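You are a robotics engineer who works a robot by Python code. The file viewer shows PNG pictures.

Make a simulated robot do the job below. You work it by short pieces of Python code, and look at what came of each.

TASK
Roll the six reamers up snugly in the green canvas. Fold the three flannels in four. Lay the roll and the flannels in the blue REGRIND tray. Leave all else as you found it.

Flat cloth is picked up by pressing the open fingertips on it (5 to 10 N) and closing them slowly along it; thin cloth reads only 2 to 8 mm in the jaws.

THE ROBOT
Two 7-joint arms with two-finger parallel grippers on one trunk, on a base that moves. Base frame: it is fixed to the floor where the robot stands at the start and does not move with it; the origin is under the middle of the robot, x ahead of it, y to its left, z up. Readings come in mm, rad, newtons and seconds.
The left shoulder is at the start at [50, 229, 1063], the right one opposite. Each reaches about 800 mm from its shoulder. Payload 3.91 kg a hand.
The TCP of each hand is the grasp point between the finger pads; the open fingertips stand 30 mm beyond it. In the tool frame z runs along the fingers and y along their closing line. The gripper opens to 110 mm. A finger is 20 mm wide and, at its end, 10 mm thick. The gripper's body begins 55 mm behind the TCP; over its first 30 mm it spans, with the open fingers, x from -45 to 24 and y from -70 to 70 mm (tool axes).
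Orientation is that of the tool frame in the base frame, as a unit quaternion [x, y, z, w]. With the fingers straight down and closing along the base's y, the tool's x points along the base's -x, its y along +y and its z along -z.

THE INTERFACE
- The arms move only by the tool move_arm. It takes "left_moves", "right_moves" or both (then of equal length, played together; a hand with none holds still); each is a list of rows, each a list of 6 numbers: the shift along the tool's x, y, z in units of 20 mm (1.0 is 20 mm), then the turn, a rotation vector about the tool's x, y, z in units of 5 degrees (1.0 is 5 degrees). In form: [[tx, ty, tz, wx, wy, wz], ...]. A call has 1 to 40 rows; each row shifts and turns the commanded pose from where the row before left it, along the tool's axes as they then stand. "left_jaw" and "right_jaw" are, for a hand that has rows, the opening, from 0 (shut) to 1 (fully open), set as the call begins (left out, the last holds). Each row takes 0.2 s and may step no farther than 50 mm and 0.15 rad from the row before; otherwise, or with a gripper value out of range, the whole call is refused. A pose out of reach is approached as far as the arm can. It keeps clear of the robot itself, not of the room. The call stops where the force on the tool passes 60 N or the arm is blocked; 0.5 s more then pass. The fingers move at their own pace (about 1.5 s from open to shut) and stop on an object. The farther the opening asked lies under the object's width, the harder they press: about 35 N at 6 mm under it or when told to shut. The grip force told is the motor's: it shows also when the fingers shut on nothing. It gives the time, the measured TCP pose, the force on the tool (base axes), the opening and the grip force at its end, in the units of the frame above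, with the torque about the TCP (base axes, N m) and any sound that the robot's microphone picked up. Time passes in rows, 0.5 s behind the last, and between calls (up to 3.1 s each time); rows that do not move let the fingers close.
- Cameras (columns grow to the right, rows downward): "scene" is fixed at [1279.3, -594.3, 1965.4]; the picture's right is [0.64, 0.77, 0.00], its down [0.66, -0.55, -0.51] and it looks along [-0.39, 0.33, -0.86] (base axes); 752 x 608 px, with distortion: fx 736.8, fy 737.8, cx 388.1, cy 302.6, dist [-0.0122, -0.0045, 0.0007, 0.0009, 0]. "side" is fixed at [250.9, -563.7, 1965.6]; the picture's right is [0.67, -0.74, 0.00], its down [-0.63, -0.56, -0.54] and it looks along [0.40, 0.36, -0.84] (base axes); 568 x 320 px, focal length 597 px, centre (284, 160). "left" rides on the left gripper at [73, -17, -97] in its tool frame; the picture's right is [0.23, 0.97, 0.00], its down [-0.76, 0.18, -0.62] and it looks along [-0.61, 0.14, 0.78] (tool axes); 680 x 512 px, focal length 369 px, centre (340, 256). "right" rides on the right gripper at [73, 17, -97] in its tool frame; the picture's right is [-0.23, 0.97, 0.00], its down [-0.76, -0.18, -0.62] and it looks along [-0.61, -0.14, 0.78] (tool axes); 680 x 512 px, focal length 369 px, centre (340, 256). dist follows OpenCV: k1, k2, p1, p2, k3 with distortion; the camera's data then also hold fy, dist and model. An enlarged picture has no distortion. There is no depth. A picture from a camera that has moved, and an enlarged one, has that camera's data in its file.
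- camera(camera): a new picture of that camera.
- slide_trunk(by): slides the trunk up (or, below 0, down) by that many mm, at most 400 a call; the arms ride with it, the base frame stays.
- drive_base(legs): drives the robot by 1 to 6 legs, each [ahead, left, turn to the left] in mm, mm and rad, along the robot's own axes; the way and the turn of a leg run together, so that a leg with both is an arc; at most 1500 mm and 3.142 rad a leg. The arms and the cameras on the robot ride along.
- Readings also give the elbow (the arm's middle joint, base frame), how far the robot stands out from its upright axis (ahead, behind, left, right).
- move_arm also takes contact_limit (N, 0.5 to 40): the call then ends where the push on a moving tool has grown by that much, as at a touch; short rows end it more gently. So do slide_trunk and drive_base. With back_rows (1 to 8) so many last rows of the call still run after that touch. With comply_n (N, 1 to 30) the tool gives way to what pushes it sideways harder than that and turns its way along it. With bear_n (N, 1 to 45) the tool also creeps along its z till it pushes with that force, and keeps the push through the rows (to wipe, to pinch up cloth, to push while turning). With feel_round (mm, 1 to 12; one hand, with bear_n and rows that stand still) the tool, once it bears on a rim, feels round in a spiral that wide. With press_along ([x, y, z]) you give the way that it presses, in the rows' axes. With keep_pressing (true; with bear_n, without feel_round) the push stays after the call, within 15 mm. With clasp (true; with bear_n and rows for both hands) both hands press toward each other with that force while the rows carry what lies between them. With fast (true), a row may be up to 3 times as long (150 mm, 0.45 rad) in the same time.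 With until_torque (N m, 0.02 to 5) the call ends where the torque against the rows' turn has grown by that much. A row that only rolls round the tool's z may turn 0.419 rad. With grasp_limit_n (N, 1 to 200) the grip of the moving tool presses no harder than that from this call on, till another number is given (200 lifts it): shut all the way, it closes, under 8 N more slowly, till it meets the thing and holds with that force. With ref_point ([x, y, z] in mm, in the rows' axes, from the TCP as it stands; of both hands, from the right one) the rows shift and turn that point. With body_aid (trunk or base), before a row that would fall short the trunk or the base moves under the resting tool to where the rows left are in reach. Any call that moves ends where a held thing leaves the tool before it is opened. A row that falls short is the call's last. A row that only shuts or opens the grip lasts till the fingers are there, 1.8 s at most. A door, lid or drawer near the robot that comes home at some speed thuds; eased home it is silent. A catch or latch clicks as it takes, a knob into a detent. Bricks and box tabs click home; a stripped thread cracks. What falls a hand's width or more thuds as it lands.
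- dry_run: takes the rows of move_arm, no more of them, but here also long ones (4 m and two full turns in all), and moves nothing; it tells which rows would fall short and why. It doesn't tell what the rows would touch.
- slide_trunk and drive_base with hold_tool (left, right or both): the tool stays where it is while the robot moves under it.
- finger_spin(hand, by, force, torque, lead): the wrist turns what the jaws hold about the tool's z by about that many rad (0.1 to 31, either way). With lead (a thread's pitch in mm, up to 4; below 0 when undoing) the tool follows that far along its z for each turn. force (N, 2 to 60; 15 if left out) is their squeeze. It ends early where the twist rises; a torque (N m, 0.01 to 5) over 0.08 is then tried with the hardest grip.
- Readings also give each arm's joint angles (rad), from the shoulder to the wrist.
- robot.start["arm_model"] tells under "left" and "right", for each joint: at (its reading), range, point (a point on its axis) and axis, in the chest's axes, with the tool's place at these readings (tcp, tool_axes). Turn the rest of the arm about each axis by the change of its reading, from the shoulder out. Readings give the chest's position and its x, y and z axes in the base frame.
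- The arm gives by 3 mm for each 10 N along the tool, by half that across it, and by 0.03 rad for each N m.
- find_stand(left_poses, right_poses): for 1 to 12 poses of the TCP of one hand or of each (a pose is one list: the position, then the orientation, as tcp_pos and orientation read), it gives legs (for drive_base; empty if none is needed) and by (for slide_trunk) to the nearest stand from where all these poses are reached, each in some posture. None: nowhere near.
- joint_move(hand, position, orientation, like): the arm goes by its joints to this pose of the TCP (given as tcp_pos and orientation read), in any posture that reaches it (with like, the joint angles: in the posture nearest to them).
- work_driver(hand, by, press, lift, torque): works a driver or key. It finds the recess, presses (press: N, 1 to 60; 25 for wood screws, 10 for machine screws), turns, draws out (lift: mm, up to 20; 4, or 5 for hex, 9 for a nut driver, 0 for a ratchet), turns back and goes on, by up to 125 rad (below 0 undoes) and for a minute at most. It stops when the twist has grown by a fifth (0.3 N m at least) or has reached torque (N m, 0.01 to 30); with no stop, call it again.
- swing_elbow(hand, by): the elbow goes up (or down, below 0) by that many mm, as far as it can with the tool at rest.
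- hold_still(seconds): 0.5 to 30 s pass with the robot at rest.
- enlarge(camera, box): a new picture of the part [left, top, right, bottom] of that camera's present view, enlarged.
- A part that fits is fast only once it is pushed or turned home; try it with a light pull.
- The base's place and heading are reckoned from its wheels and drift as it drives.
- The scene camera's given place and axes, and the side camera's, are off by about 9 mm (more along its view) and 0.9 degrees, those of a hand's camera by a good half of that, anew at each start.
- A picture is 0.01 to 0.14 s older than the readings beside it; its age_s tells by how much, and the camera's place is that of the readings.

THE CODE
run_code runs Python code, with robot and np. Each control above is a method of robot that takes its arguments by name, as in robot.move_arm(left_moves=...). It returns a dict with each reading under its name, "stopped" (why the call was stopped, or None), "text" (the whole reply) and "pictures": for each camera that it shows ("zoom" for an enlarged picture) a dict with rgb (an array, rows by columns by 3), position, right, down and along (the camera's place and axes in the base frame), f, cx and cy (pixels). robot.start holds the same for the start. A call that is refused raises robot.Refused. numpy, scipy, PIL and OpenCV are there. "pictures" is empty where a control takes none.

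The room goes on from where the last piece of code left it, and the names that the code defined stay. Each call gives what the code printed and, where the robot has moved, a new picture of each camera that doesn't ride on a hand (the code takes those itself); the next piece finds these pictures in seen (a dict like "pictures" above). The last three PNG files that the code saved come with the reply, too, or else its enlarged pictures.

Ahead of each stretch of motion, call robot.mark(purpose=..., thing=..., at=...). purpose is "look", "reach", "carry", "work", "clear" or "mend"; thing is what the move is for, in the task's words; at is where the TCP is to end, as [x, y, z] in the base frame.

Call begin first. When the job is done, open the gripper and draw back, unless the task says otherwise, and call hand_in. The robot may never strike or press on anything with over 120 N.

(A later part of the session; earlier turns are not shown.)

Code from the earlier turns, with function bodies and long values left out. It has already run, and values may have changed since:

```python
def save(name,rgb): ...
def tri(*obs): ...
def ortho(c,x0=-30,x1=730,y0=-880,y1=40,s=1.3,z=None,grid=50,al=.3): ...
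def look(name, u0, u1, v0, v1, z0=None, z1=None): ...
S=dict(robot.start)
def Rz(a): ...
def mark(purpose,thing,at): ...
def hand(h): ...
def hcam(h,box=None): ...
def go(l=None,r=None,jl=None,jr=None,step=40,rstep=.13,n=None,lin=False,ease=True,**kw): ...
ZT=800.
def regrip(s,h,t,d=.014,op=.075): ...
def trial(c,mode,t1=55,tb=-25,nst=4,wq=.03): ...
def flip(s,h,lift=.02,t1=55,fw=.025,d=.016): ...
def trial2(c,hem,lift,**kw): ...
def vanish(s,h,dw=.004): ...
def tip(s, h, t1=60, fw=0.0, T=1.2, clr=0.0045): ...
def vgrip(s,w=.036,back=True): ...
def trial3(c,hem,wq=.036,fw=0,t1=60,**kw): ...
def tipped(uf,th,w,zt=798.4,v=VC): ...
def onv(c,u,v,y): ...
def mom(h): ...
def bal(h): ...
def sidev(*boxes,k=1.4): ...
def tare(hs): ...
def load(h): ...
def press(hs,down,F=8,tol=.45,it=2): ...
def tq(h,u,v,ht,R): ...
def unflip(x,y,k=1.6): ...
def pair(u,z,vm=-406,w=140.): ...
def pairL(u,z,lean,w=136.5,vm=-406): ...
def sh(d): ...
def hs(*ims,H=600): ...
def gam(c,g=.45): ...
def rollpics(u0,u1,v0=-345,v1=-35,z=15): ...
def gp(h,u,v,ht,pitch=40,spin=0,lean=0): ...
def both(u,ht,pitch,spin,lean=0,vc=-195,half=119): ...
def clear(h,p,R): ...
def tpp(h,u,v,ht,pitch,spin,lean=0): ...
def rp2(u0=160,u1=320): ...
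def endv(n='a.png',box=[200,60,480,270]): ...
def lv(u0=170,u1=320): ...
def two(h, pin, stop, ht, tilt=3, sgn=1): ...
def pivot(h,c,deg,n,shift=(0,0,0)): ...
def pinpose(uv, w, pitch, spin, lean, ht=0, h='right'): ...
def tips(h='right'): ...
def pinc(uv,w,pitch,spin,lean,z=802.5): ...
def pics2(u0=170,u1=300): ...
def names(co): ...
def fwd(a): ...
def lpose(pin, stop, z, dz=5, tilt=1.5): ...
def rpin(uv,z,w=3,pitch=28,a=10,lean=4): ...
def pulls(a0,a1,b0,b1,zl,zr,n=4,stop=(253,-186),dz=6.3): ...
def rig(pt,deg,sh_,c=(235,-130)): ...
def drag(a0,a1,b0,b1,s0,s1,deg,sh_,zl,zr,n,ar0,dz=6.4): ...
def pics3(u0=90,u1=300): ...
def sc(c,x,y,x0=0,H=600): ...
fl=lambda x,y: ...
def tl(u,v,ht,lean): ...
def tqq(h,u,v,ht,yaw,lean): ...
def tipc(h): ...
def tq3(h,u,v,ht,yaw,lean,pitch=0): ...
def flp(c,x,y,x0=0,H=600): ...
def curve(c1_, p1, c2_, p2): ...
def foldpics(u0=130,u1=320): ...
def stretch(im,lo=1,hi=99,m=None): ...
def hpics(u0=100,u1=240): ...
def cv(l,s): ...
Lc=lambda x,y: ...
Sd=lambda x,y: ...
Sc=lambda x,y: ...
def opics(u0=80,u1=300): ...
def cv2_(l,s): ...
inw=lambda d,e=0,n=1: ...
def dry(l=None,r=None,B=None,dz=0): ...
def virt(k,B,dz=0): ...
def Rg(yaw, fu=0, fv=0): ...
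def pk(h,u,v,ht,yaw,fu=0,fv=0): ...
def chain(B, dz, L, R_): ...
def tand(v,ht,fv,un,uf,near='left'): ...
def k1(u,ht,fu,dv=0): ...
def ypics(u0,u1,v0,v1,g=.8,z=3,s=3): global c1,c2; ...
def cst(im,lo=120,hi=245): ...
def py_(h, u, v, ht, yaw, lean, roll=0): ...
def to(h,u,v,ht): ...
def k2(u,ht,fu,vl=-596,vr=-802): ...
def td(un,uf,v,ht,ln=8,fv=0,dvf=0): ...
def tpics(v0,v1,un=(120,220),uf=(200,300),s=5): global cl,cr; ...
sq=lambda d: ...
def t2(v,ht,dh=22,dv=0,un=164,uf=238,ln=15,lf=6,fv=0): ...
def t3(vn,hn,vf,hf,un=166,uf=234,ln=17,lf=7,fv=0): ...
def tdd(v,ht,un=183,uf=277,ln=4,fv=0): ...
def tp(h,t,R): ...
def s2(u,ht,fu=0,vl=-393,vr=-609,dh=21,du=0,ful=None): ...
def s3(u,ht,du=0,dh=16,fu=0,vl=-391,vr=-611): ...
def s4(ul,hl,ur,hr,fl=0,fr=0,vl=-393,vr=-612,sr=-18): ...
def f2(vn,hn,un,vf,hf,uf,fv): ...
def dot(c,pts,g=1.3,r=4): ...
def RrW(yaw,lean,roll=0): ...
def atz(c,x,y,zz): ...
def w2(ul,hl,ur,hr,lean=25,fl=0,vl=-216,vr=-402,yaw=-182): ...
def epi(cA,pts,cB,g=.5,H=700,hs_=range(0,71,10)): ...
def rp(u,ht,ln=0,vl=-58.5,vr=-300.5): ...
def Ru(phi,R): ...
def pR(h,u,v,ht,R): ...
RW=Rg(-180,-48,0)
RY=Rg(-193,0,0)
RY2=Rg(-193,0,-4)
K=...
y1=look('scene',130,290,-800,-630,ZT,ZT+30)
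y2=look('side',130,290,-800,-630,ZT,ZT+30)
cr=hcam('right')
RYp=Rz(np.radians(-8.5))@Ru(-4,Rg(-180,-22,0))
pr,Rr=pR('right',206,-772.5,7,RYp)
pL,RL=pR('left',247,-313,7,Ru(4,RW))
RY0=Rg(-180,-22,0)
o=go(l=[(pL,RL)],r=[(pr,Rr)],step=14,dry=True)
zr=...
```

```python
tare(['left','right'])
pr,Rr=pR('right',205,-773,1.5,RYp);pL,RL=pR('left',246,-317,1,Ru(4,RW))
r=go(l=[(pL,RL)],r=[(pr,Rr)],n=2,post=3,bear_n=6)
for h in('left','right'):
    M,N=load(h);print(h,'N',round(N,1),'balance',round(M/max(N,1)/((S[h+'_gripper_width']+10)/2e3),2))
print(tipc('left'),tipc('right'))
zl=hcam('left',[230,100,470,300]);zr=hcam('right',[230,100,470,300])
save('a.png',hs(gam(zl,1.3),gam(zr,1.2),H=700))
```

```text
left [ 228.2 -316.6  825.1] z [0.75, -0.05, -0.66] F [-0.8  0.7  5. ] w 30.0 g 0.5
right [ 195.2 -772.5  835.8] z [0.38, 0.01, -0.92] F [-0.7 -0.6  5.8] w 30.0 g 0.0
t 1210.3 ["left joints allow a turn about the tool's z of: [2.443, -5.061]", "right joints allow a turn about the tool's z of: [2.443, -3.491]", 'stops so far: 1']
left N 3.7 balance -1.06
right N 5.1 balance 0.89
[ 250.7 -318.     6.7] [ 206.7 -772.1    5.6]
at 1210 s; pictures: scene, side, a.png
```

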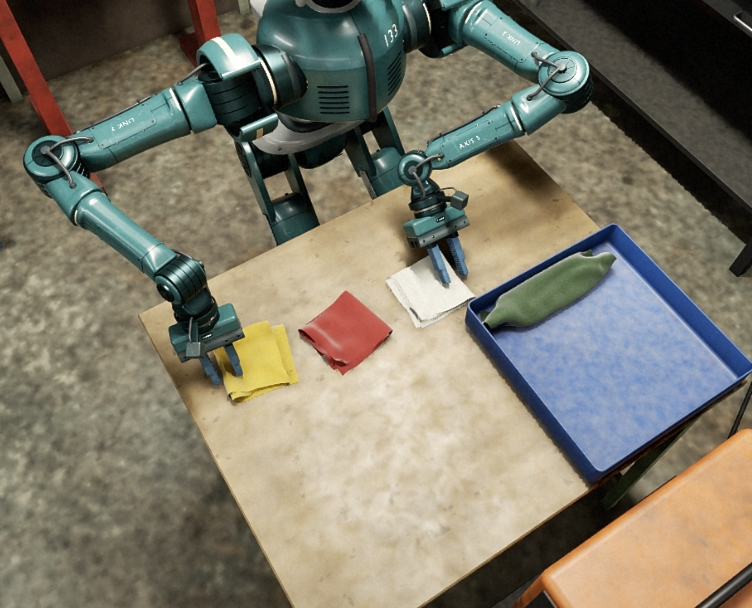

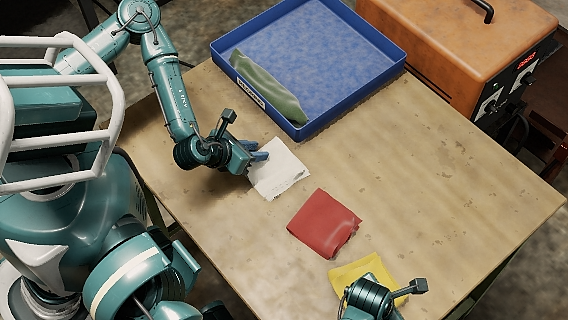

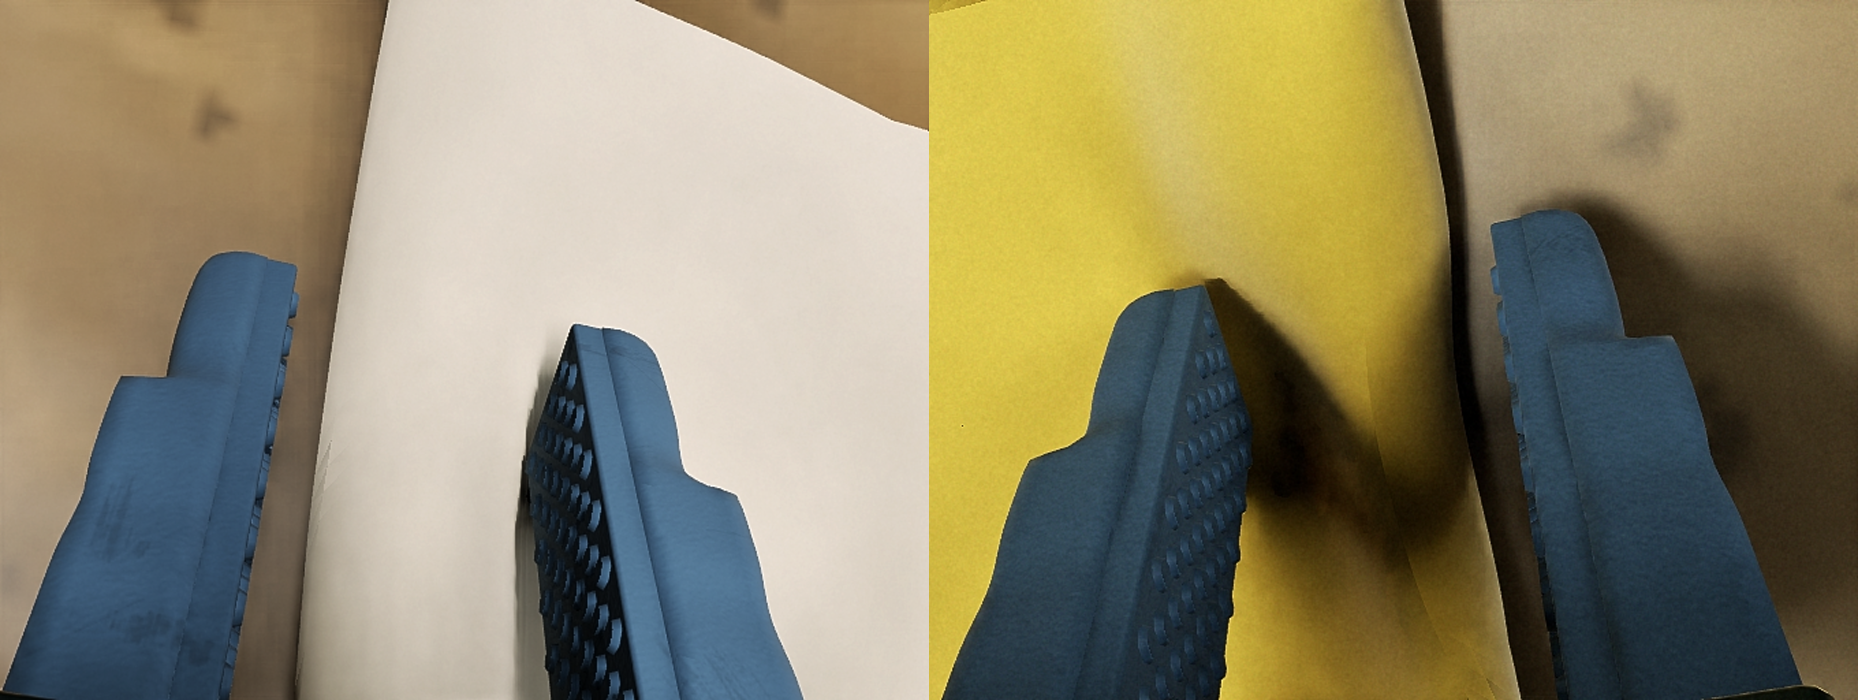

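```python
def rolled(h,phi):
    p,R=hand(h);t=p+R@[0,0,30];R2=Ru(phi,R);return (t-R2@[0,0,30],R2)
mark('work','flannels',hand('left')[0])
r=go(l=[rolled('left',3)],r=[rolled('right',-3)],n=1,post=4,jl=0,jr=0,bear_n=5.5)
print(tipc('left'),tipc('right'))
zl=hcam('left',[200,60,500,320]);zr=hcam('right',[200,60,500,320])
save('a.png',hs(gam(zl,1.3),gam(zr,1.2),H=700))
w1=look('scene',170,320,-440,-280,ZT,ZT+30);y1=look('scene',130,290,-810,-640,ZT,ZT+30)
save('b.png',hs(gam(w1,1.2),gam(y1,1.1),H=700))
```

```text
left [ 229.4 -315.1  825.6] z [0.75, -0.08, -0.65] F [0.8 2.1 9.4] w 4.8 g 34.9
right [ 195.2 -774.3  836.2] z [0.39, 0.06, -0.92] F [0.5 0.2 5.7] w 4.2 g 34.6
t 1211.5 ["left joints allow a turn about the tool's z of: [2.793, -4.887]", "right joints allow a turn about the tool's z of: [2.443, -3.491]", 'stops so far: 1']
[ 252.  -317.4    7.4] [ 206.9 -772.4    6.1]
at 1212 s; pictures: scene, side, a.png, b.png
```

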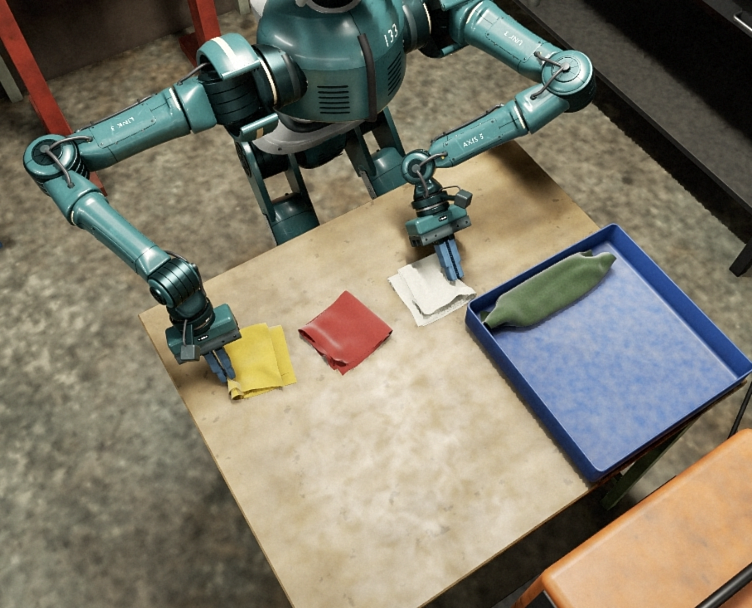

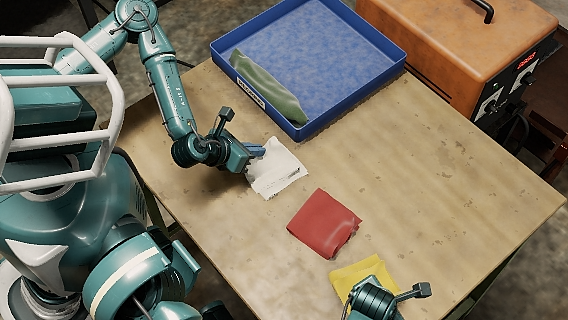

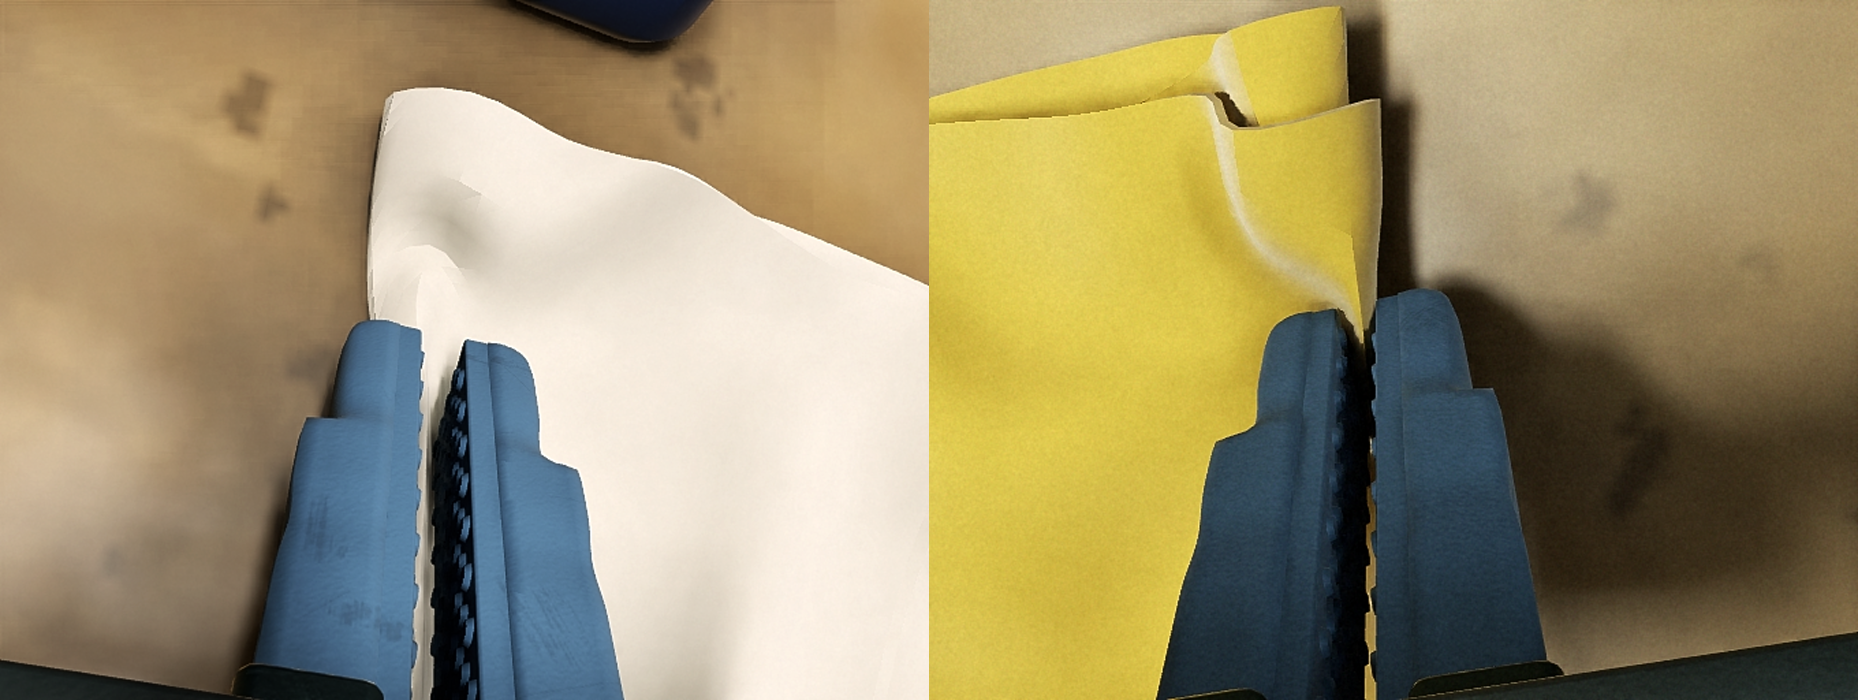

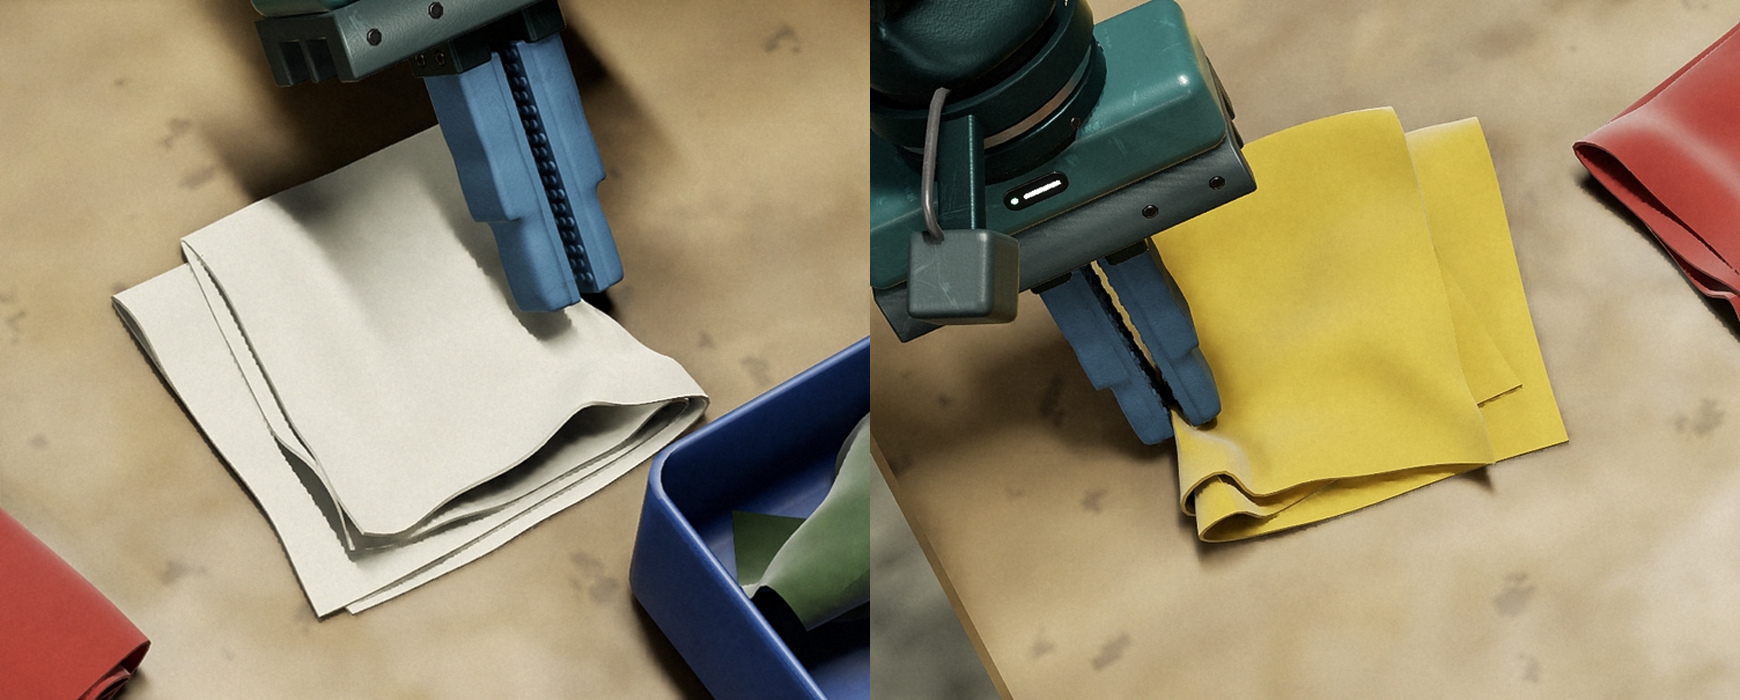

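```python
Kl=[pR('left',251,-320,35,Ru(6,RW)),pR('left',250,-345,90,Ru(3,RW)),pR('left',255,-350,135,Ru(0,RW))]
RYl=lambda phi,yaw=-8.5: Rz(np.radians(yaw))@Ru(phi,Rg(-180,-22,0))
Kr=[pR('right',207,-769,35,RYl(-6)),pR('right',211,-742,90,RYl(-3)),pR('right',215,-730,135,RYl(0))]
mark('carry','flannels',Kl[-1][0])
r=go(l=Kl,r=Kr,step=[12,20,20],post=1)
print(tipc('left'),tipc('right'))
zl=hcam('left');zr=hcam('right')
save('a.png',hs(gam(zl,1.3),gam(zr,1.2),H=700))
w1=look('scene',170,320,-440,-280,ZT,ZT+150);y1=look('scene',130,290,-810,-640,ZT,ZT+150)
save('b.png',hs(gam(w1,1.2),gam(y1,1.1),H=700))
```

```text
left [ 233.3 -350.4  957.4] z [0.74, -0.0, -0.68] F [0.1 1.4 0.2] w 4.2 g 35.0
right [ 203.8 -727.6  965.4] z [0.36, -0.06, -0.93] F [-0.1 -0.4  0.3] w 3.9 g 35.1
t 1214.1 ["left joints allow a turn about the tool's z of: [1.92, -4.712]", "right joints allow a turn about the tool's z of: [2.269, -3.665]", 'stops so far: 1']
[ 255.4 -350.5  138.5] [ 214.7 -729.3  135. ]
at 1216 s; pictures: scene, side, a.png, b.png
```

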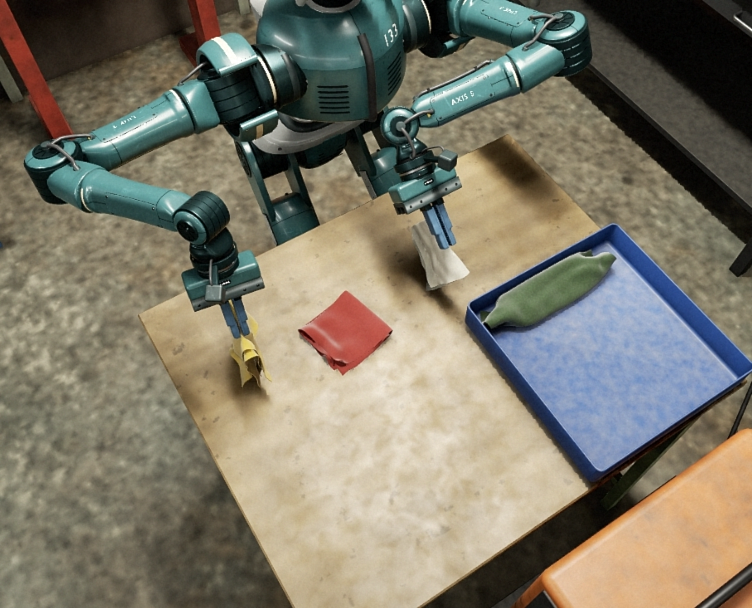

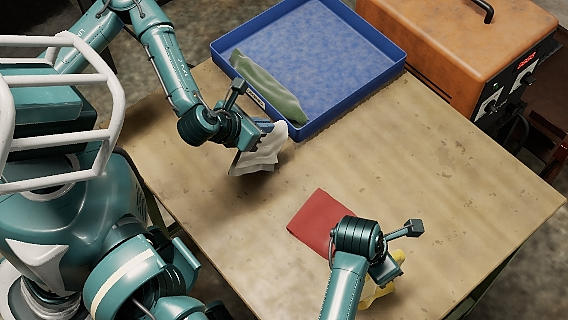

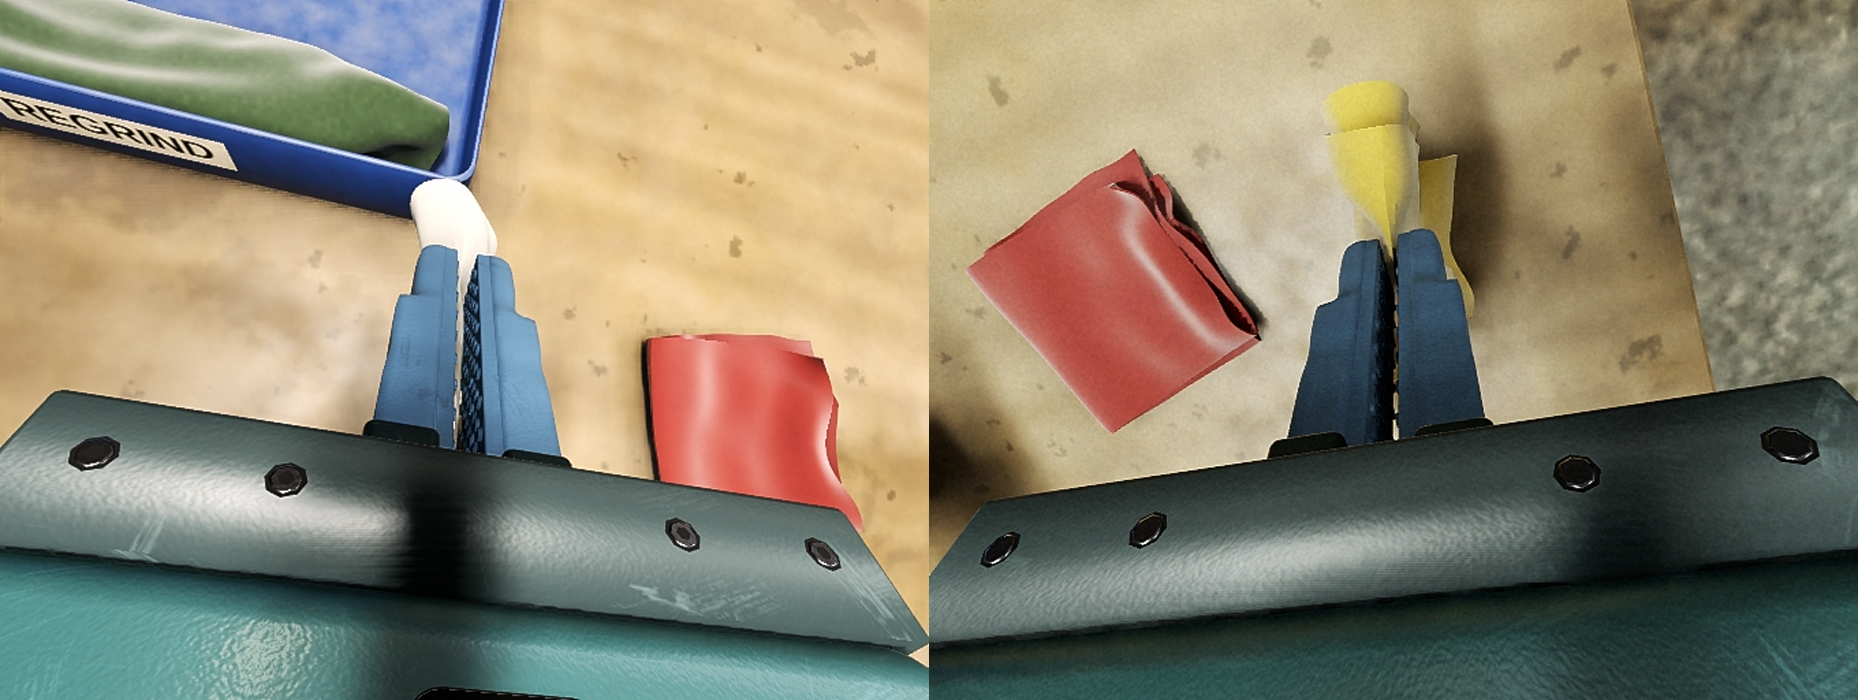

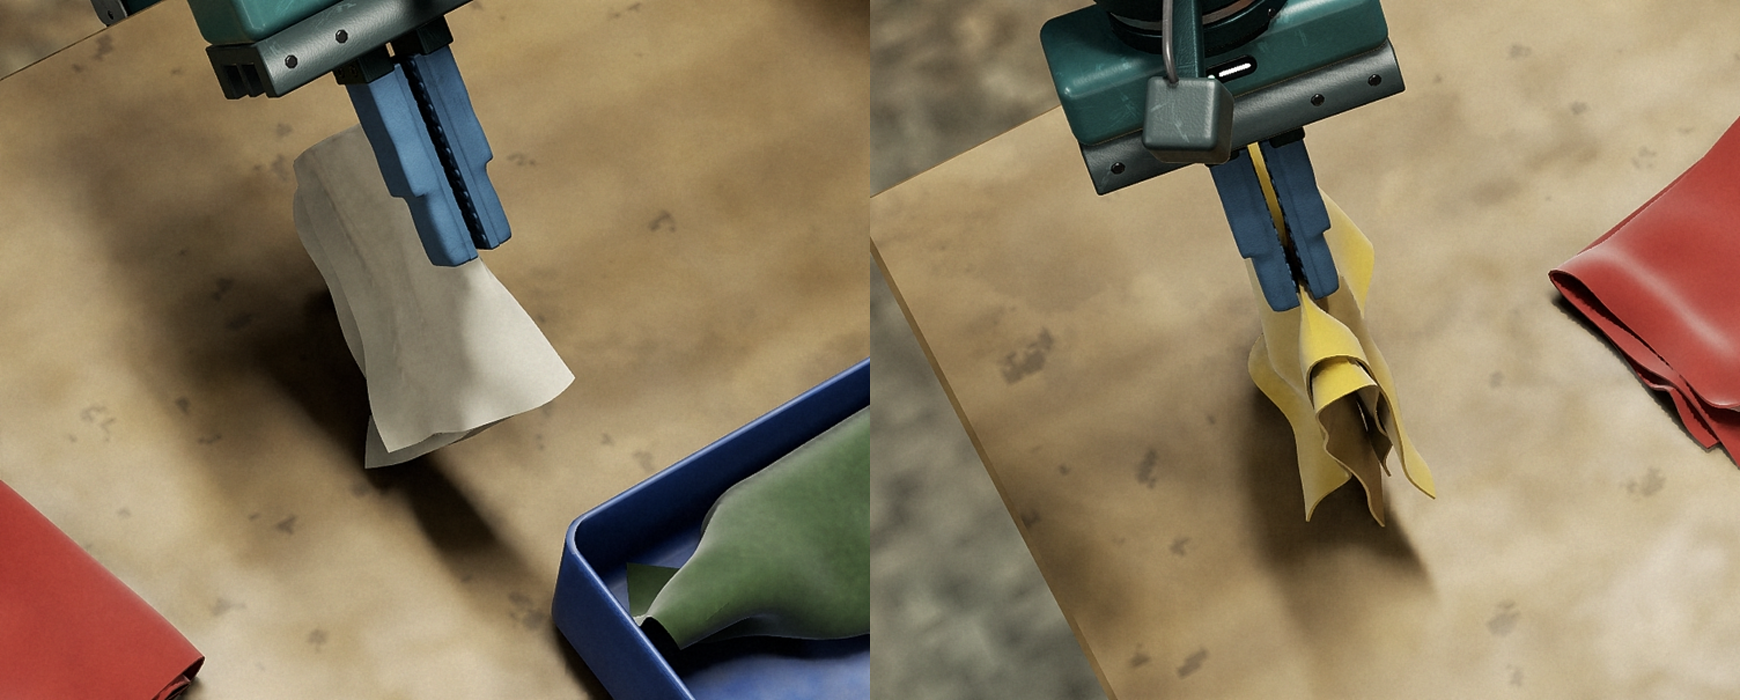

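```python
w2_=look('side',170,320,-440,-280,ZT,ZT+150);y2=look('side',130,290,-810,-640,ZT,ZT+150)
save('a.png',np.vstack([hs(gam(w1,1.1),gam(w2_,1.0),H=600),hs(gam(y1,1.1),gam(y2,1.0),H=600)[:,:1810]]) if hs(gam(w1,1.1),gam(w2_,1.0),H=600).shape[1]==hs(gam(y1,1.1),gam(y2,1.0),H=600)[:,:1810].shape[1] else hs(gam(w1,1.1),gam(w2_,1.0),H=600))
```

```text
at 1220 s; pictures: a.png
```

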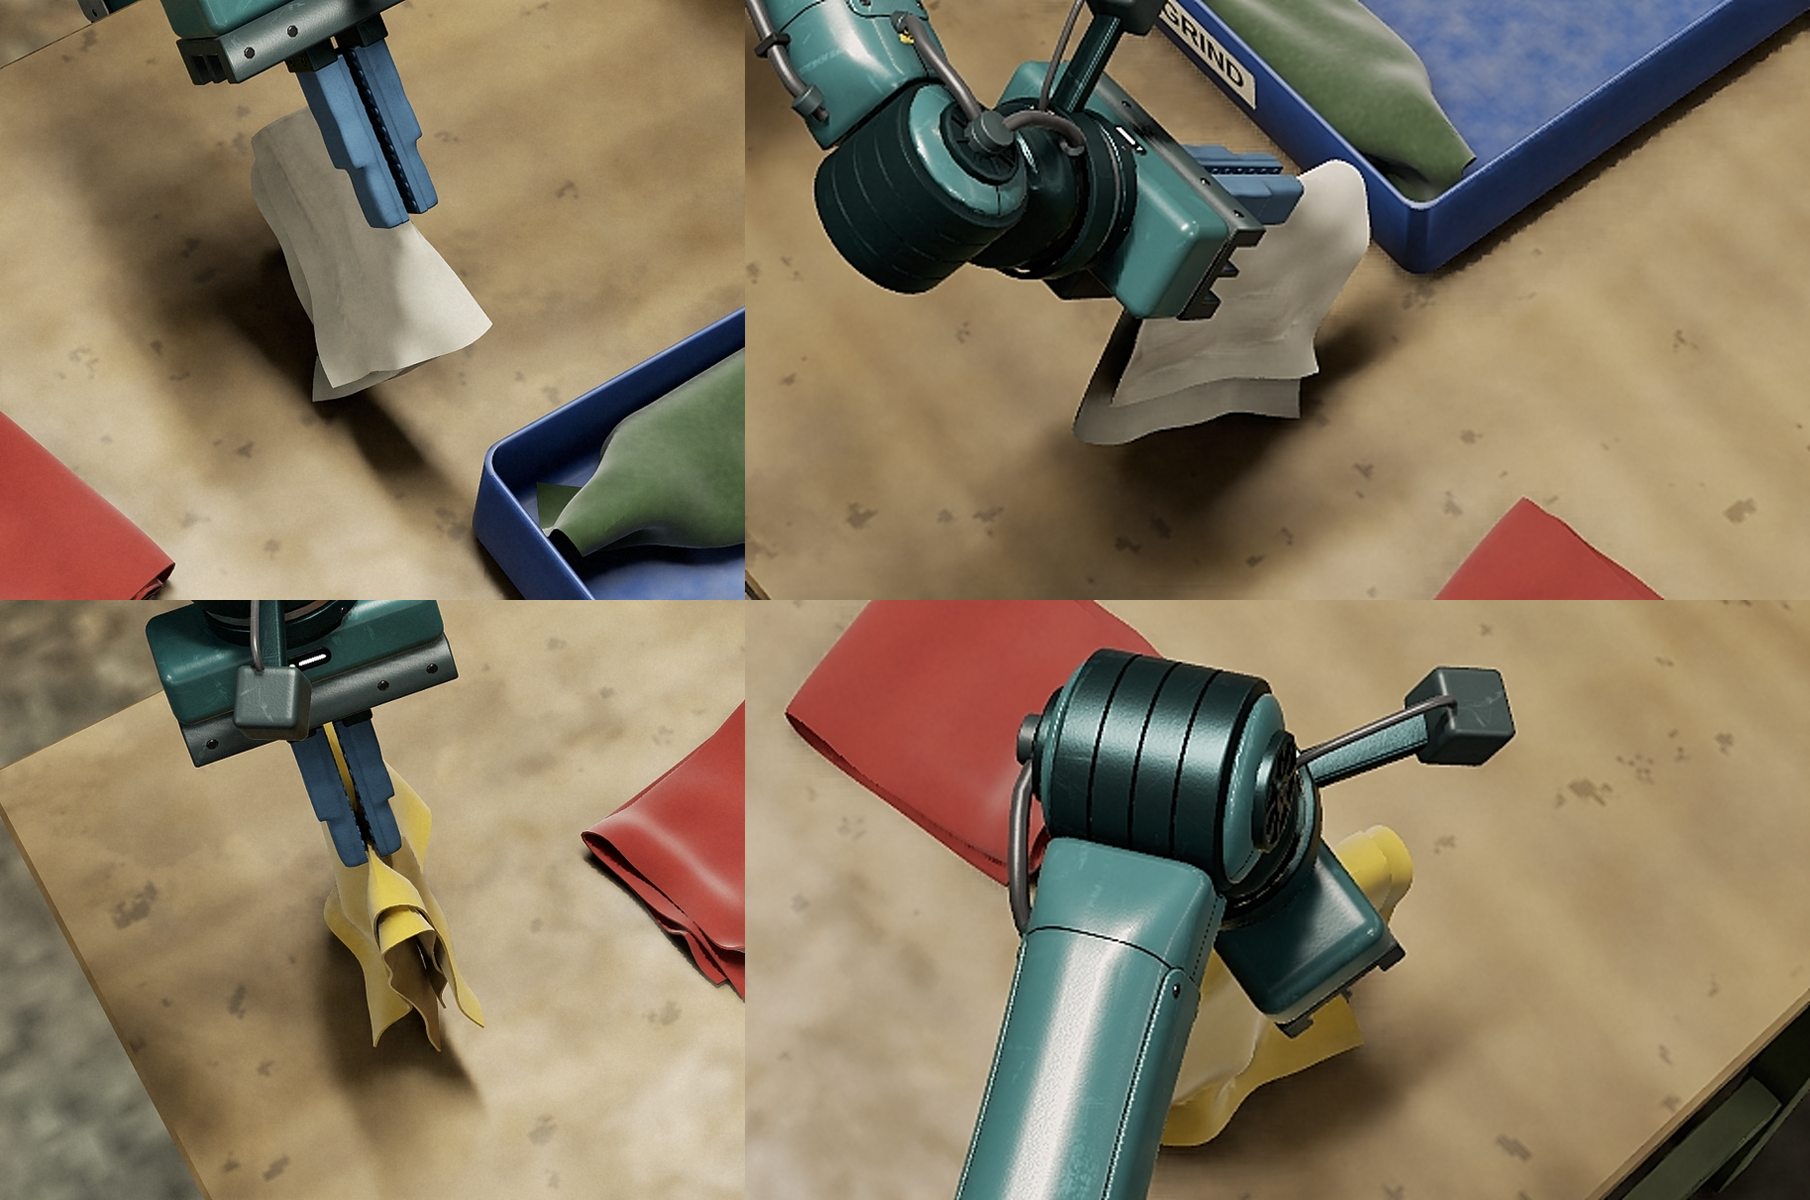

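```python
for n,p,q in(('W low far',(313,401),(1299,417)),('W top far',(332,386),(1318,372)),('W fold far',(492,324),(1345,161))):
    x,e=tri(sc(w1,*p),sc(w2_,*q,745));print(n,(x-[0,0,ZT]).round(),e)
x,e=tri(sc(y1,375,446),sc(y2,1362,445,745));print('Y L1 far',(x-[0,0,ZT]).round(),e)
for h in(20,30,40): print('W low near',h,atz(*sc(w2_,1080,440,745),ZT+h).round(),'Y low near',atz(*sc(y2,1185,545,745),ZT+h).round())
Kl=[pR('left',320,-335,178,Ru(3,RW)),pR('left',470,-290,182,Ru(12,RW)),pR('left',590,-255,150,Ru(20,RW)),pR('left',610,-250,114,Ru(20,RW)),pR('left',610,-215,78,Ru(18,RW)),pR('left',610,-165,42,Ru(14,RW)),pR('left',610,-122,17,Ru(10,RW))]
o=go(l=Kl,step=30,dry=True)
```

```text
W low far [ 240. -376.    2.] [0.7, 0.7]
W top far [ 251. -375.   29.] [0.2, 0.2]
W fold far [ 301. -335.  107.] [1.3, 1.3]
Y L1 far [ 242. -757.   19.] [0.3, 0.3]
W low near 20 [ 150. -329.  820.] Y low near [ 163. -742.  820.]
W low near 30 [ 147. -334.  830.] Y low near [ 160. -744.  830.]
W low near 40 [ 144. -340.  840.] Y low near [ 156. -746.  840.]
22 rows: every row is in reach
at 1220 s; pictures: scene, side
```

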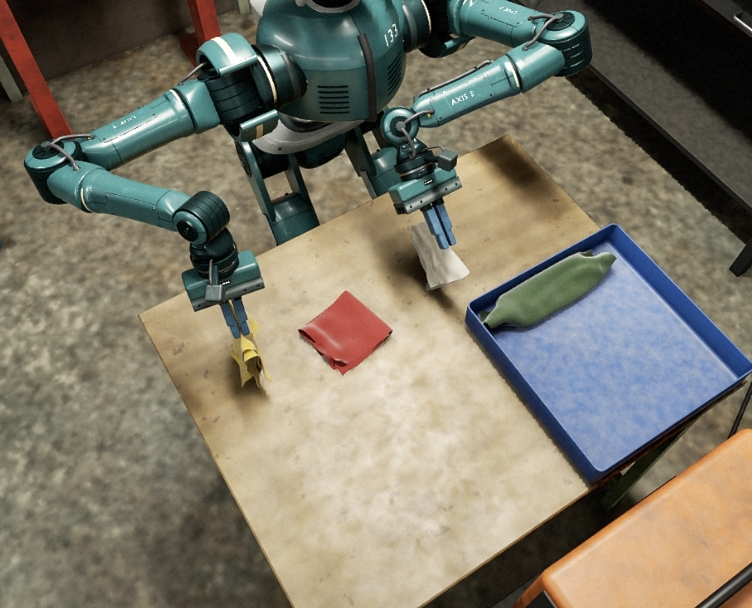

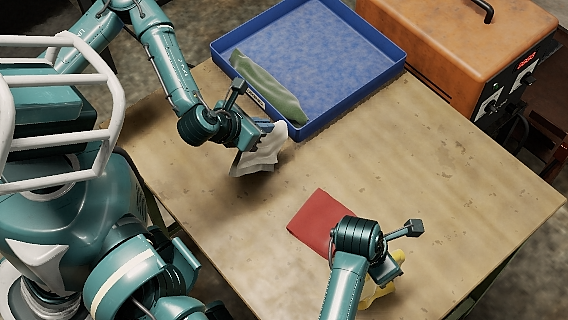

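```python
def wl(u,v,ht,ln,sd): return pR('left',u,v,ht,Ru(sd,Rg(-180,-ln,0)))
Kl=[wl(300,-340,200,52,3),wl(470,-300,208,58,12),wl(592,-283,172,62,20),wl(606,-278,130,62,20),wl(610,-238,90,59,18),wl(612,-185,50,54,14),wl(612,-150,28,50,12),wl(612,-118,16,48,10)]
P0r=np.array([215,-729,132]);P1r=np.array([330,-500,195])
Kr=[pR('right',*(P0r+(P1r-P0r)*s+[0,0,(1-s)*30]),RYl(-10*s,-8.5*(1-s))) for s in(.1,.35,.55,.65,.78,.9,.96,1)]
st=[26,34,30,18,17,17,15,12]
o=go(l=Kl,r=Kr,step=st,rstep=.08,dry=True)
if 'every row' in o['text']:
    mark('carry','white flannel',Kl[-1][0])
    r=go(l=Kl,r=Kr,step=st,rstep=.08)
    print(tipc('left'),tipc('right'))
    ypics(480,690,-280,-70,g=1.1,z=8,s=3.5)
```

```text
32 rows: every row is in reach
left [ 589.8 -114.2  842. ] z [0.74, -0.12, -0.66] F [0.5 1.  1.1] w 4.2 g 35.4
right [ 319.2 -504.5 1028.6] z [0.38, 0.16, -0.91] F [-0.2 -0.1  0.5] w 3.9 g 35.4
t 1226.4 ["left joints allow a turn about the tool's z of: [0.175, -5.76]", "right joints allow a turn about the tool's z of: [2.269, -3.84]", 'stops so far: 1']
[ 612.1 -117.7   23.6] [ 330.4 -499.8  198.7]
at 1228 s; pictures: scene, side, a.png, b.png, c.png
```

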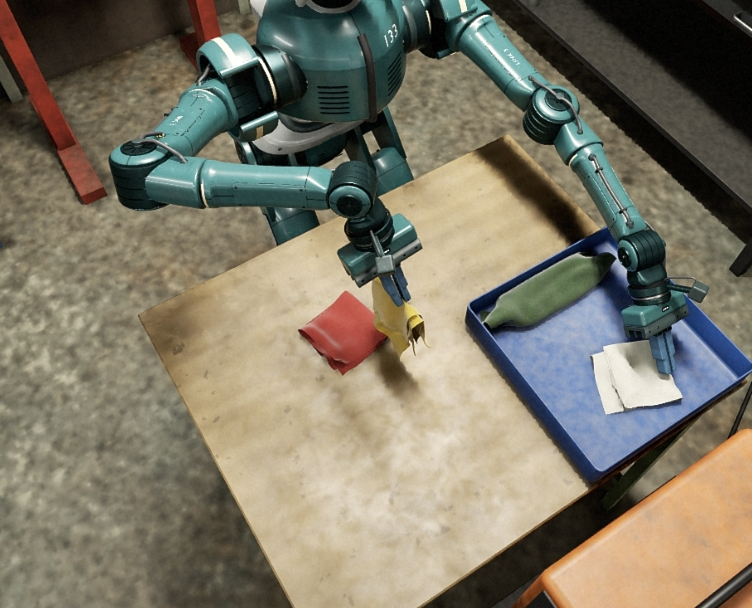

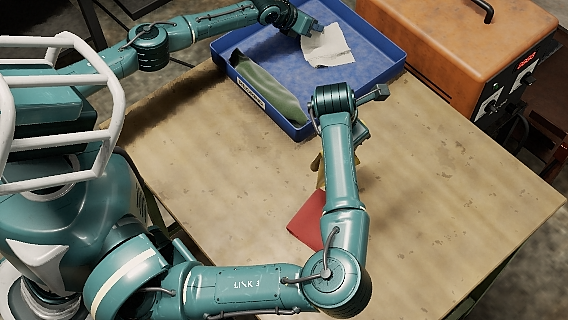

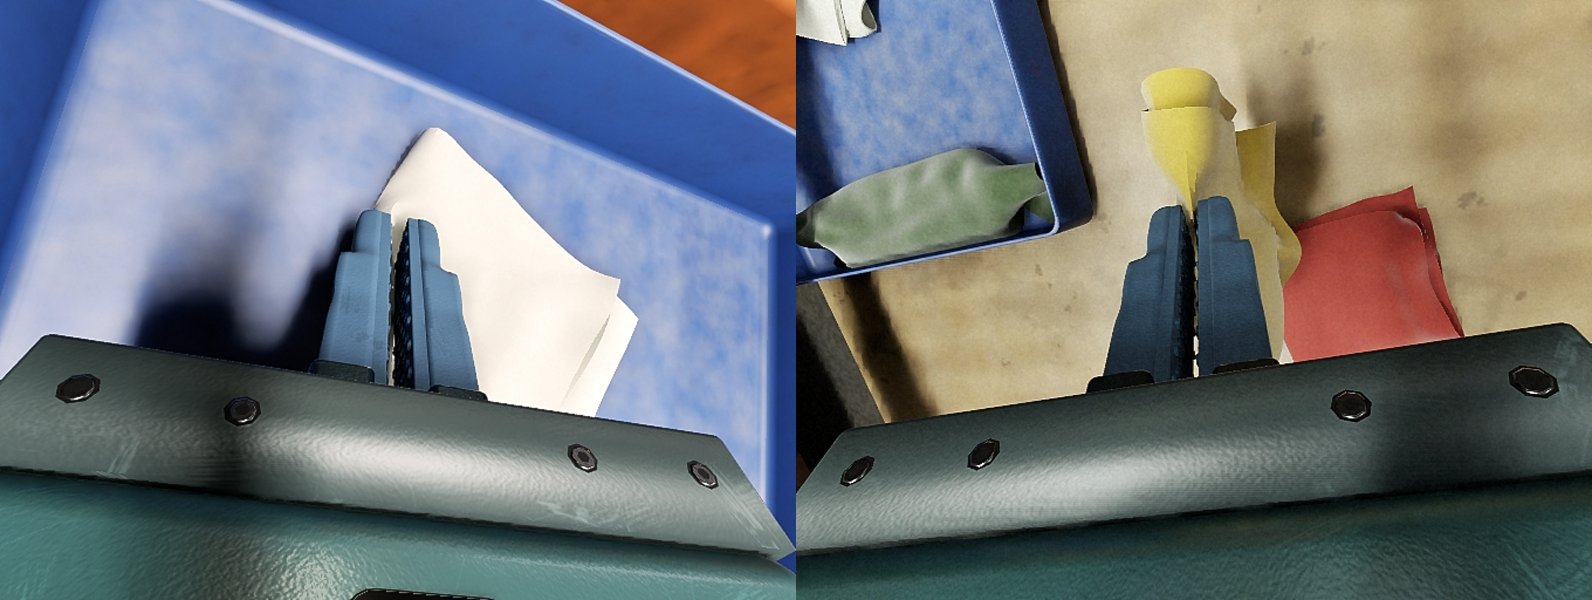

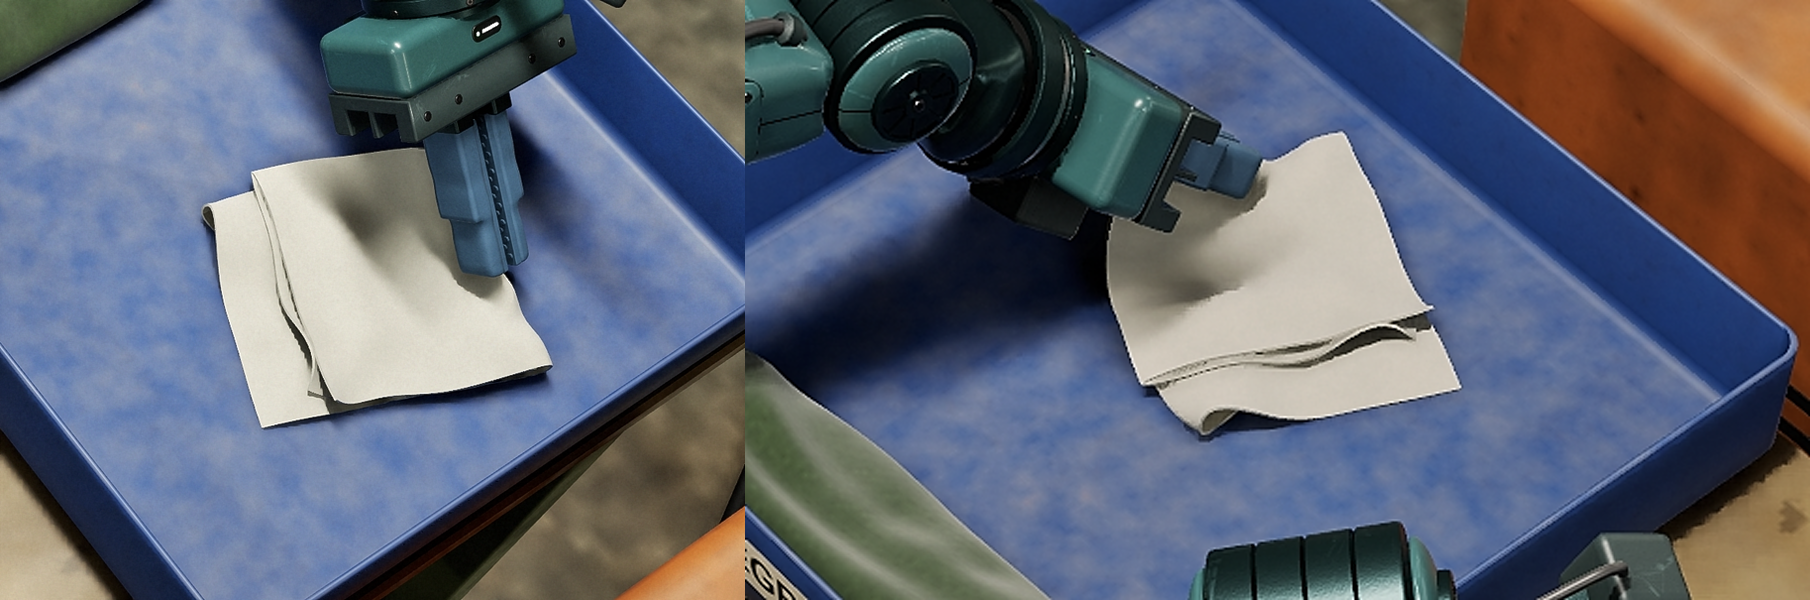

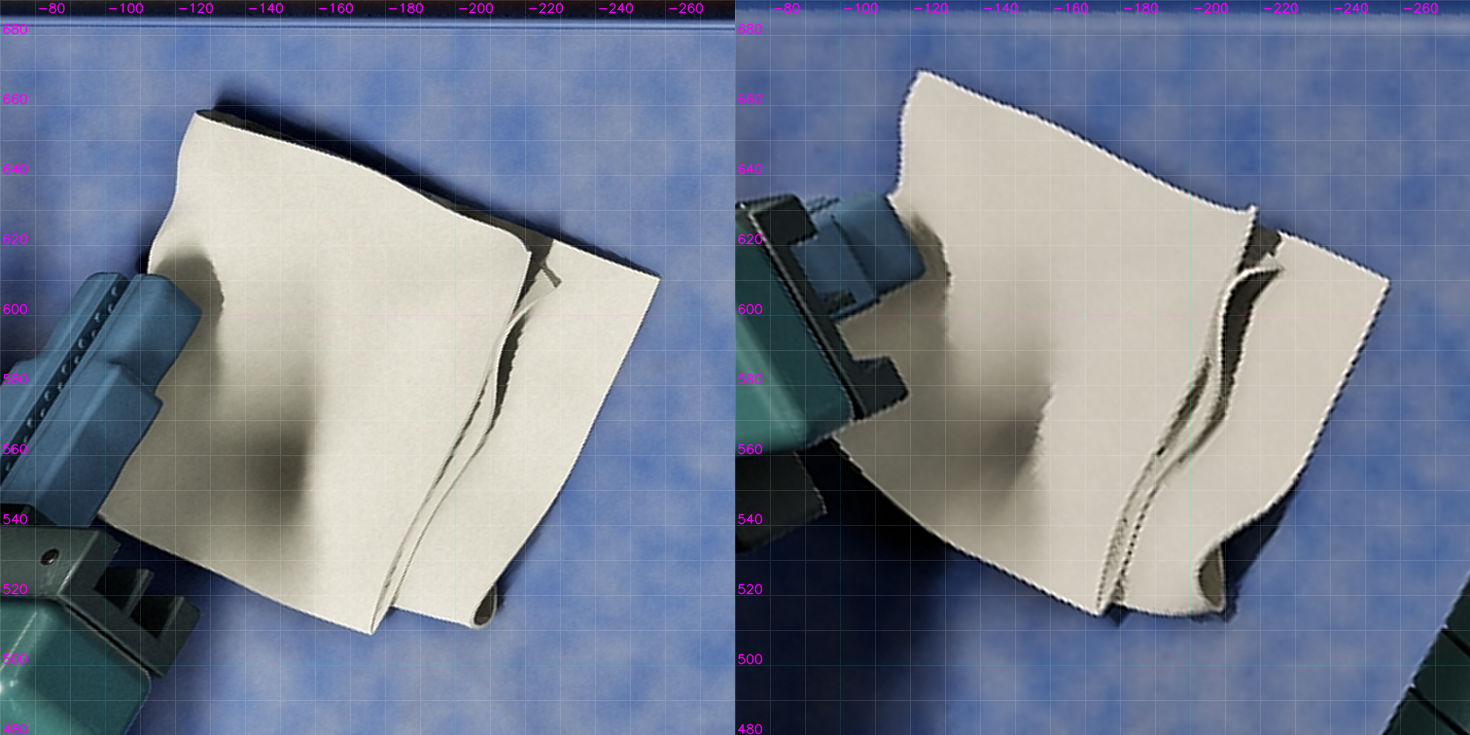

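```python
for u,ln in((606,48),(606,52),(603,52),(600,52)):
    K=[pR('left',u,-100,13,Rz(np.radians(24))@Ru(14,Rg(-180,-ln,0)))]
    o=go(l=K,step=8,rstep=.07,dry=True)
    if 'every row' in o['text']: break
p,R=K[0]
# lowest points of the gripper body
B_=np.array([[x,y,z] for x in(-24,24) for y in(-70,70) for z in(-55,-85)]+[[-55,y,z] for y in(-20,20) for z in(-62,-100)])
print(u,ln);print(((p+B_@R.T)-[0,0,ZT]).round())
```

```text
7 rows: every row is in reach
606 48
[[ 502.  -62.   41.]
 [ 480.  -66.   60.]
 [ 557. -186.   75.]
 [ 535. -190.   94.]
 [ 528.  -41.   76.]
 [ 506.  -45.   95.]
 [ 583. -165.  109.]
 [ 561. -169.  129.]
 [ 500. -120.   35.]
 [ 472. -126.   60.]
 [ 516. -156.   45.]
 [ 487. -162.   70.]]
at 1229 s; pictures: scene, side
```

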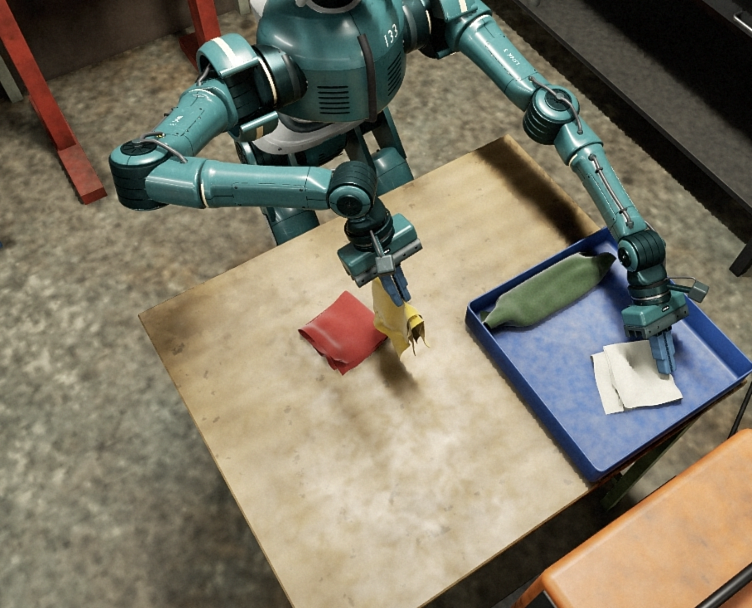

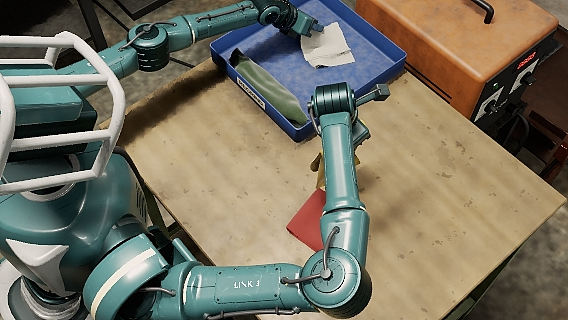

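```python
mark('carry','white flannel',K[0][0])
r=go(l=K,step=8,rstep=.07)
mark('clear','white flannel',K[0][0])
Rl=Rz(np.radians(24))@Ru(14,Rg(-180,-48,0))
r=go(l=[pR('left',604,-95,16,Rl),pR('left',594,-92,50,Rl)],step=[4,14],jl=28,pre=1)
print(tipc('left'))
ypics(500,690,-270,-60,g=1.1,z=8,s=3.5)
```

```text
left [ 583.7 -104.7  840.6] z [0.75, 0.16, -0.65] F [ 0.4 -0.1  0.6] w 4.2 g 34.9
t 1230.2 ["left joints allow a turn about the tool's z of: [1.047, -5.061]", 'stops so far: 1']
left [571.7 -96.3 875.7] z [0.74, 0.15, -0.65] F [0.1 0.1 0.6] w 28.2 g 0.0
t 1232.3 ["left joints allow a turn about the tool's z of: [1.222, -5.236]", 'stops so far: 1']
[594.  -91.7  57.5]
at 1232 s; pictures: scene, side, a.png, b.png, c.png
```

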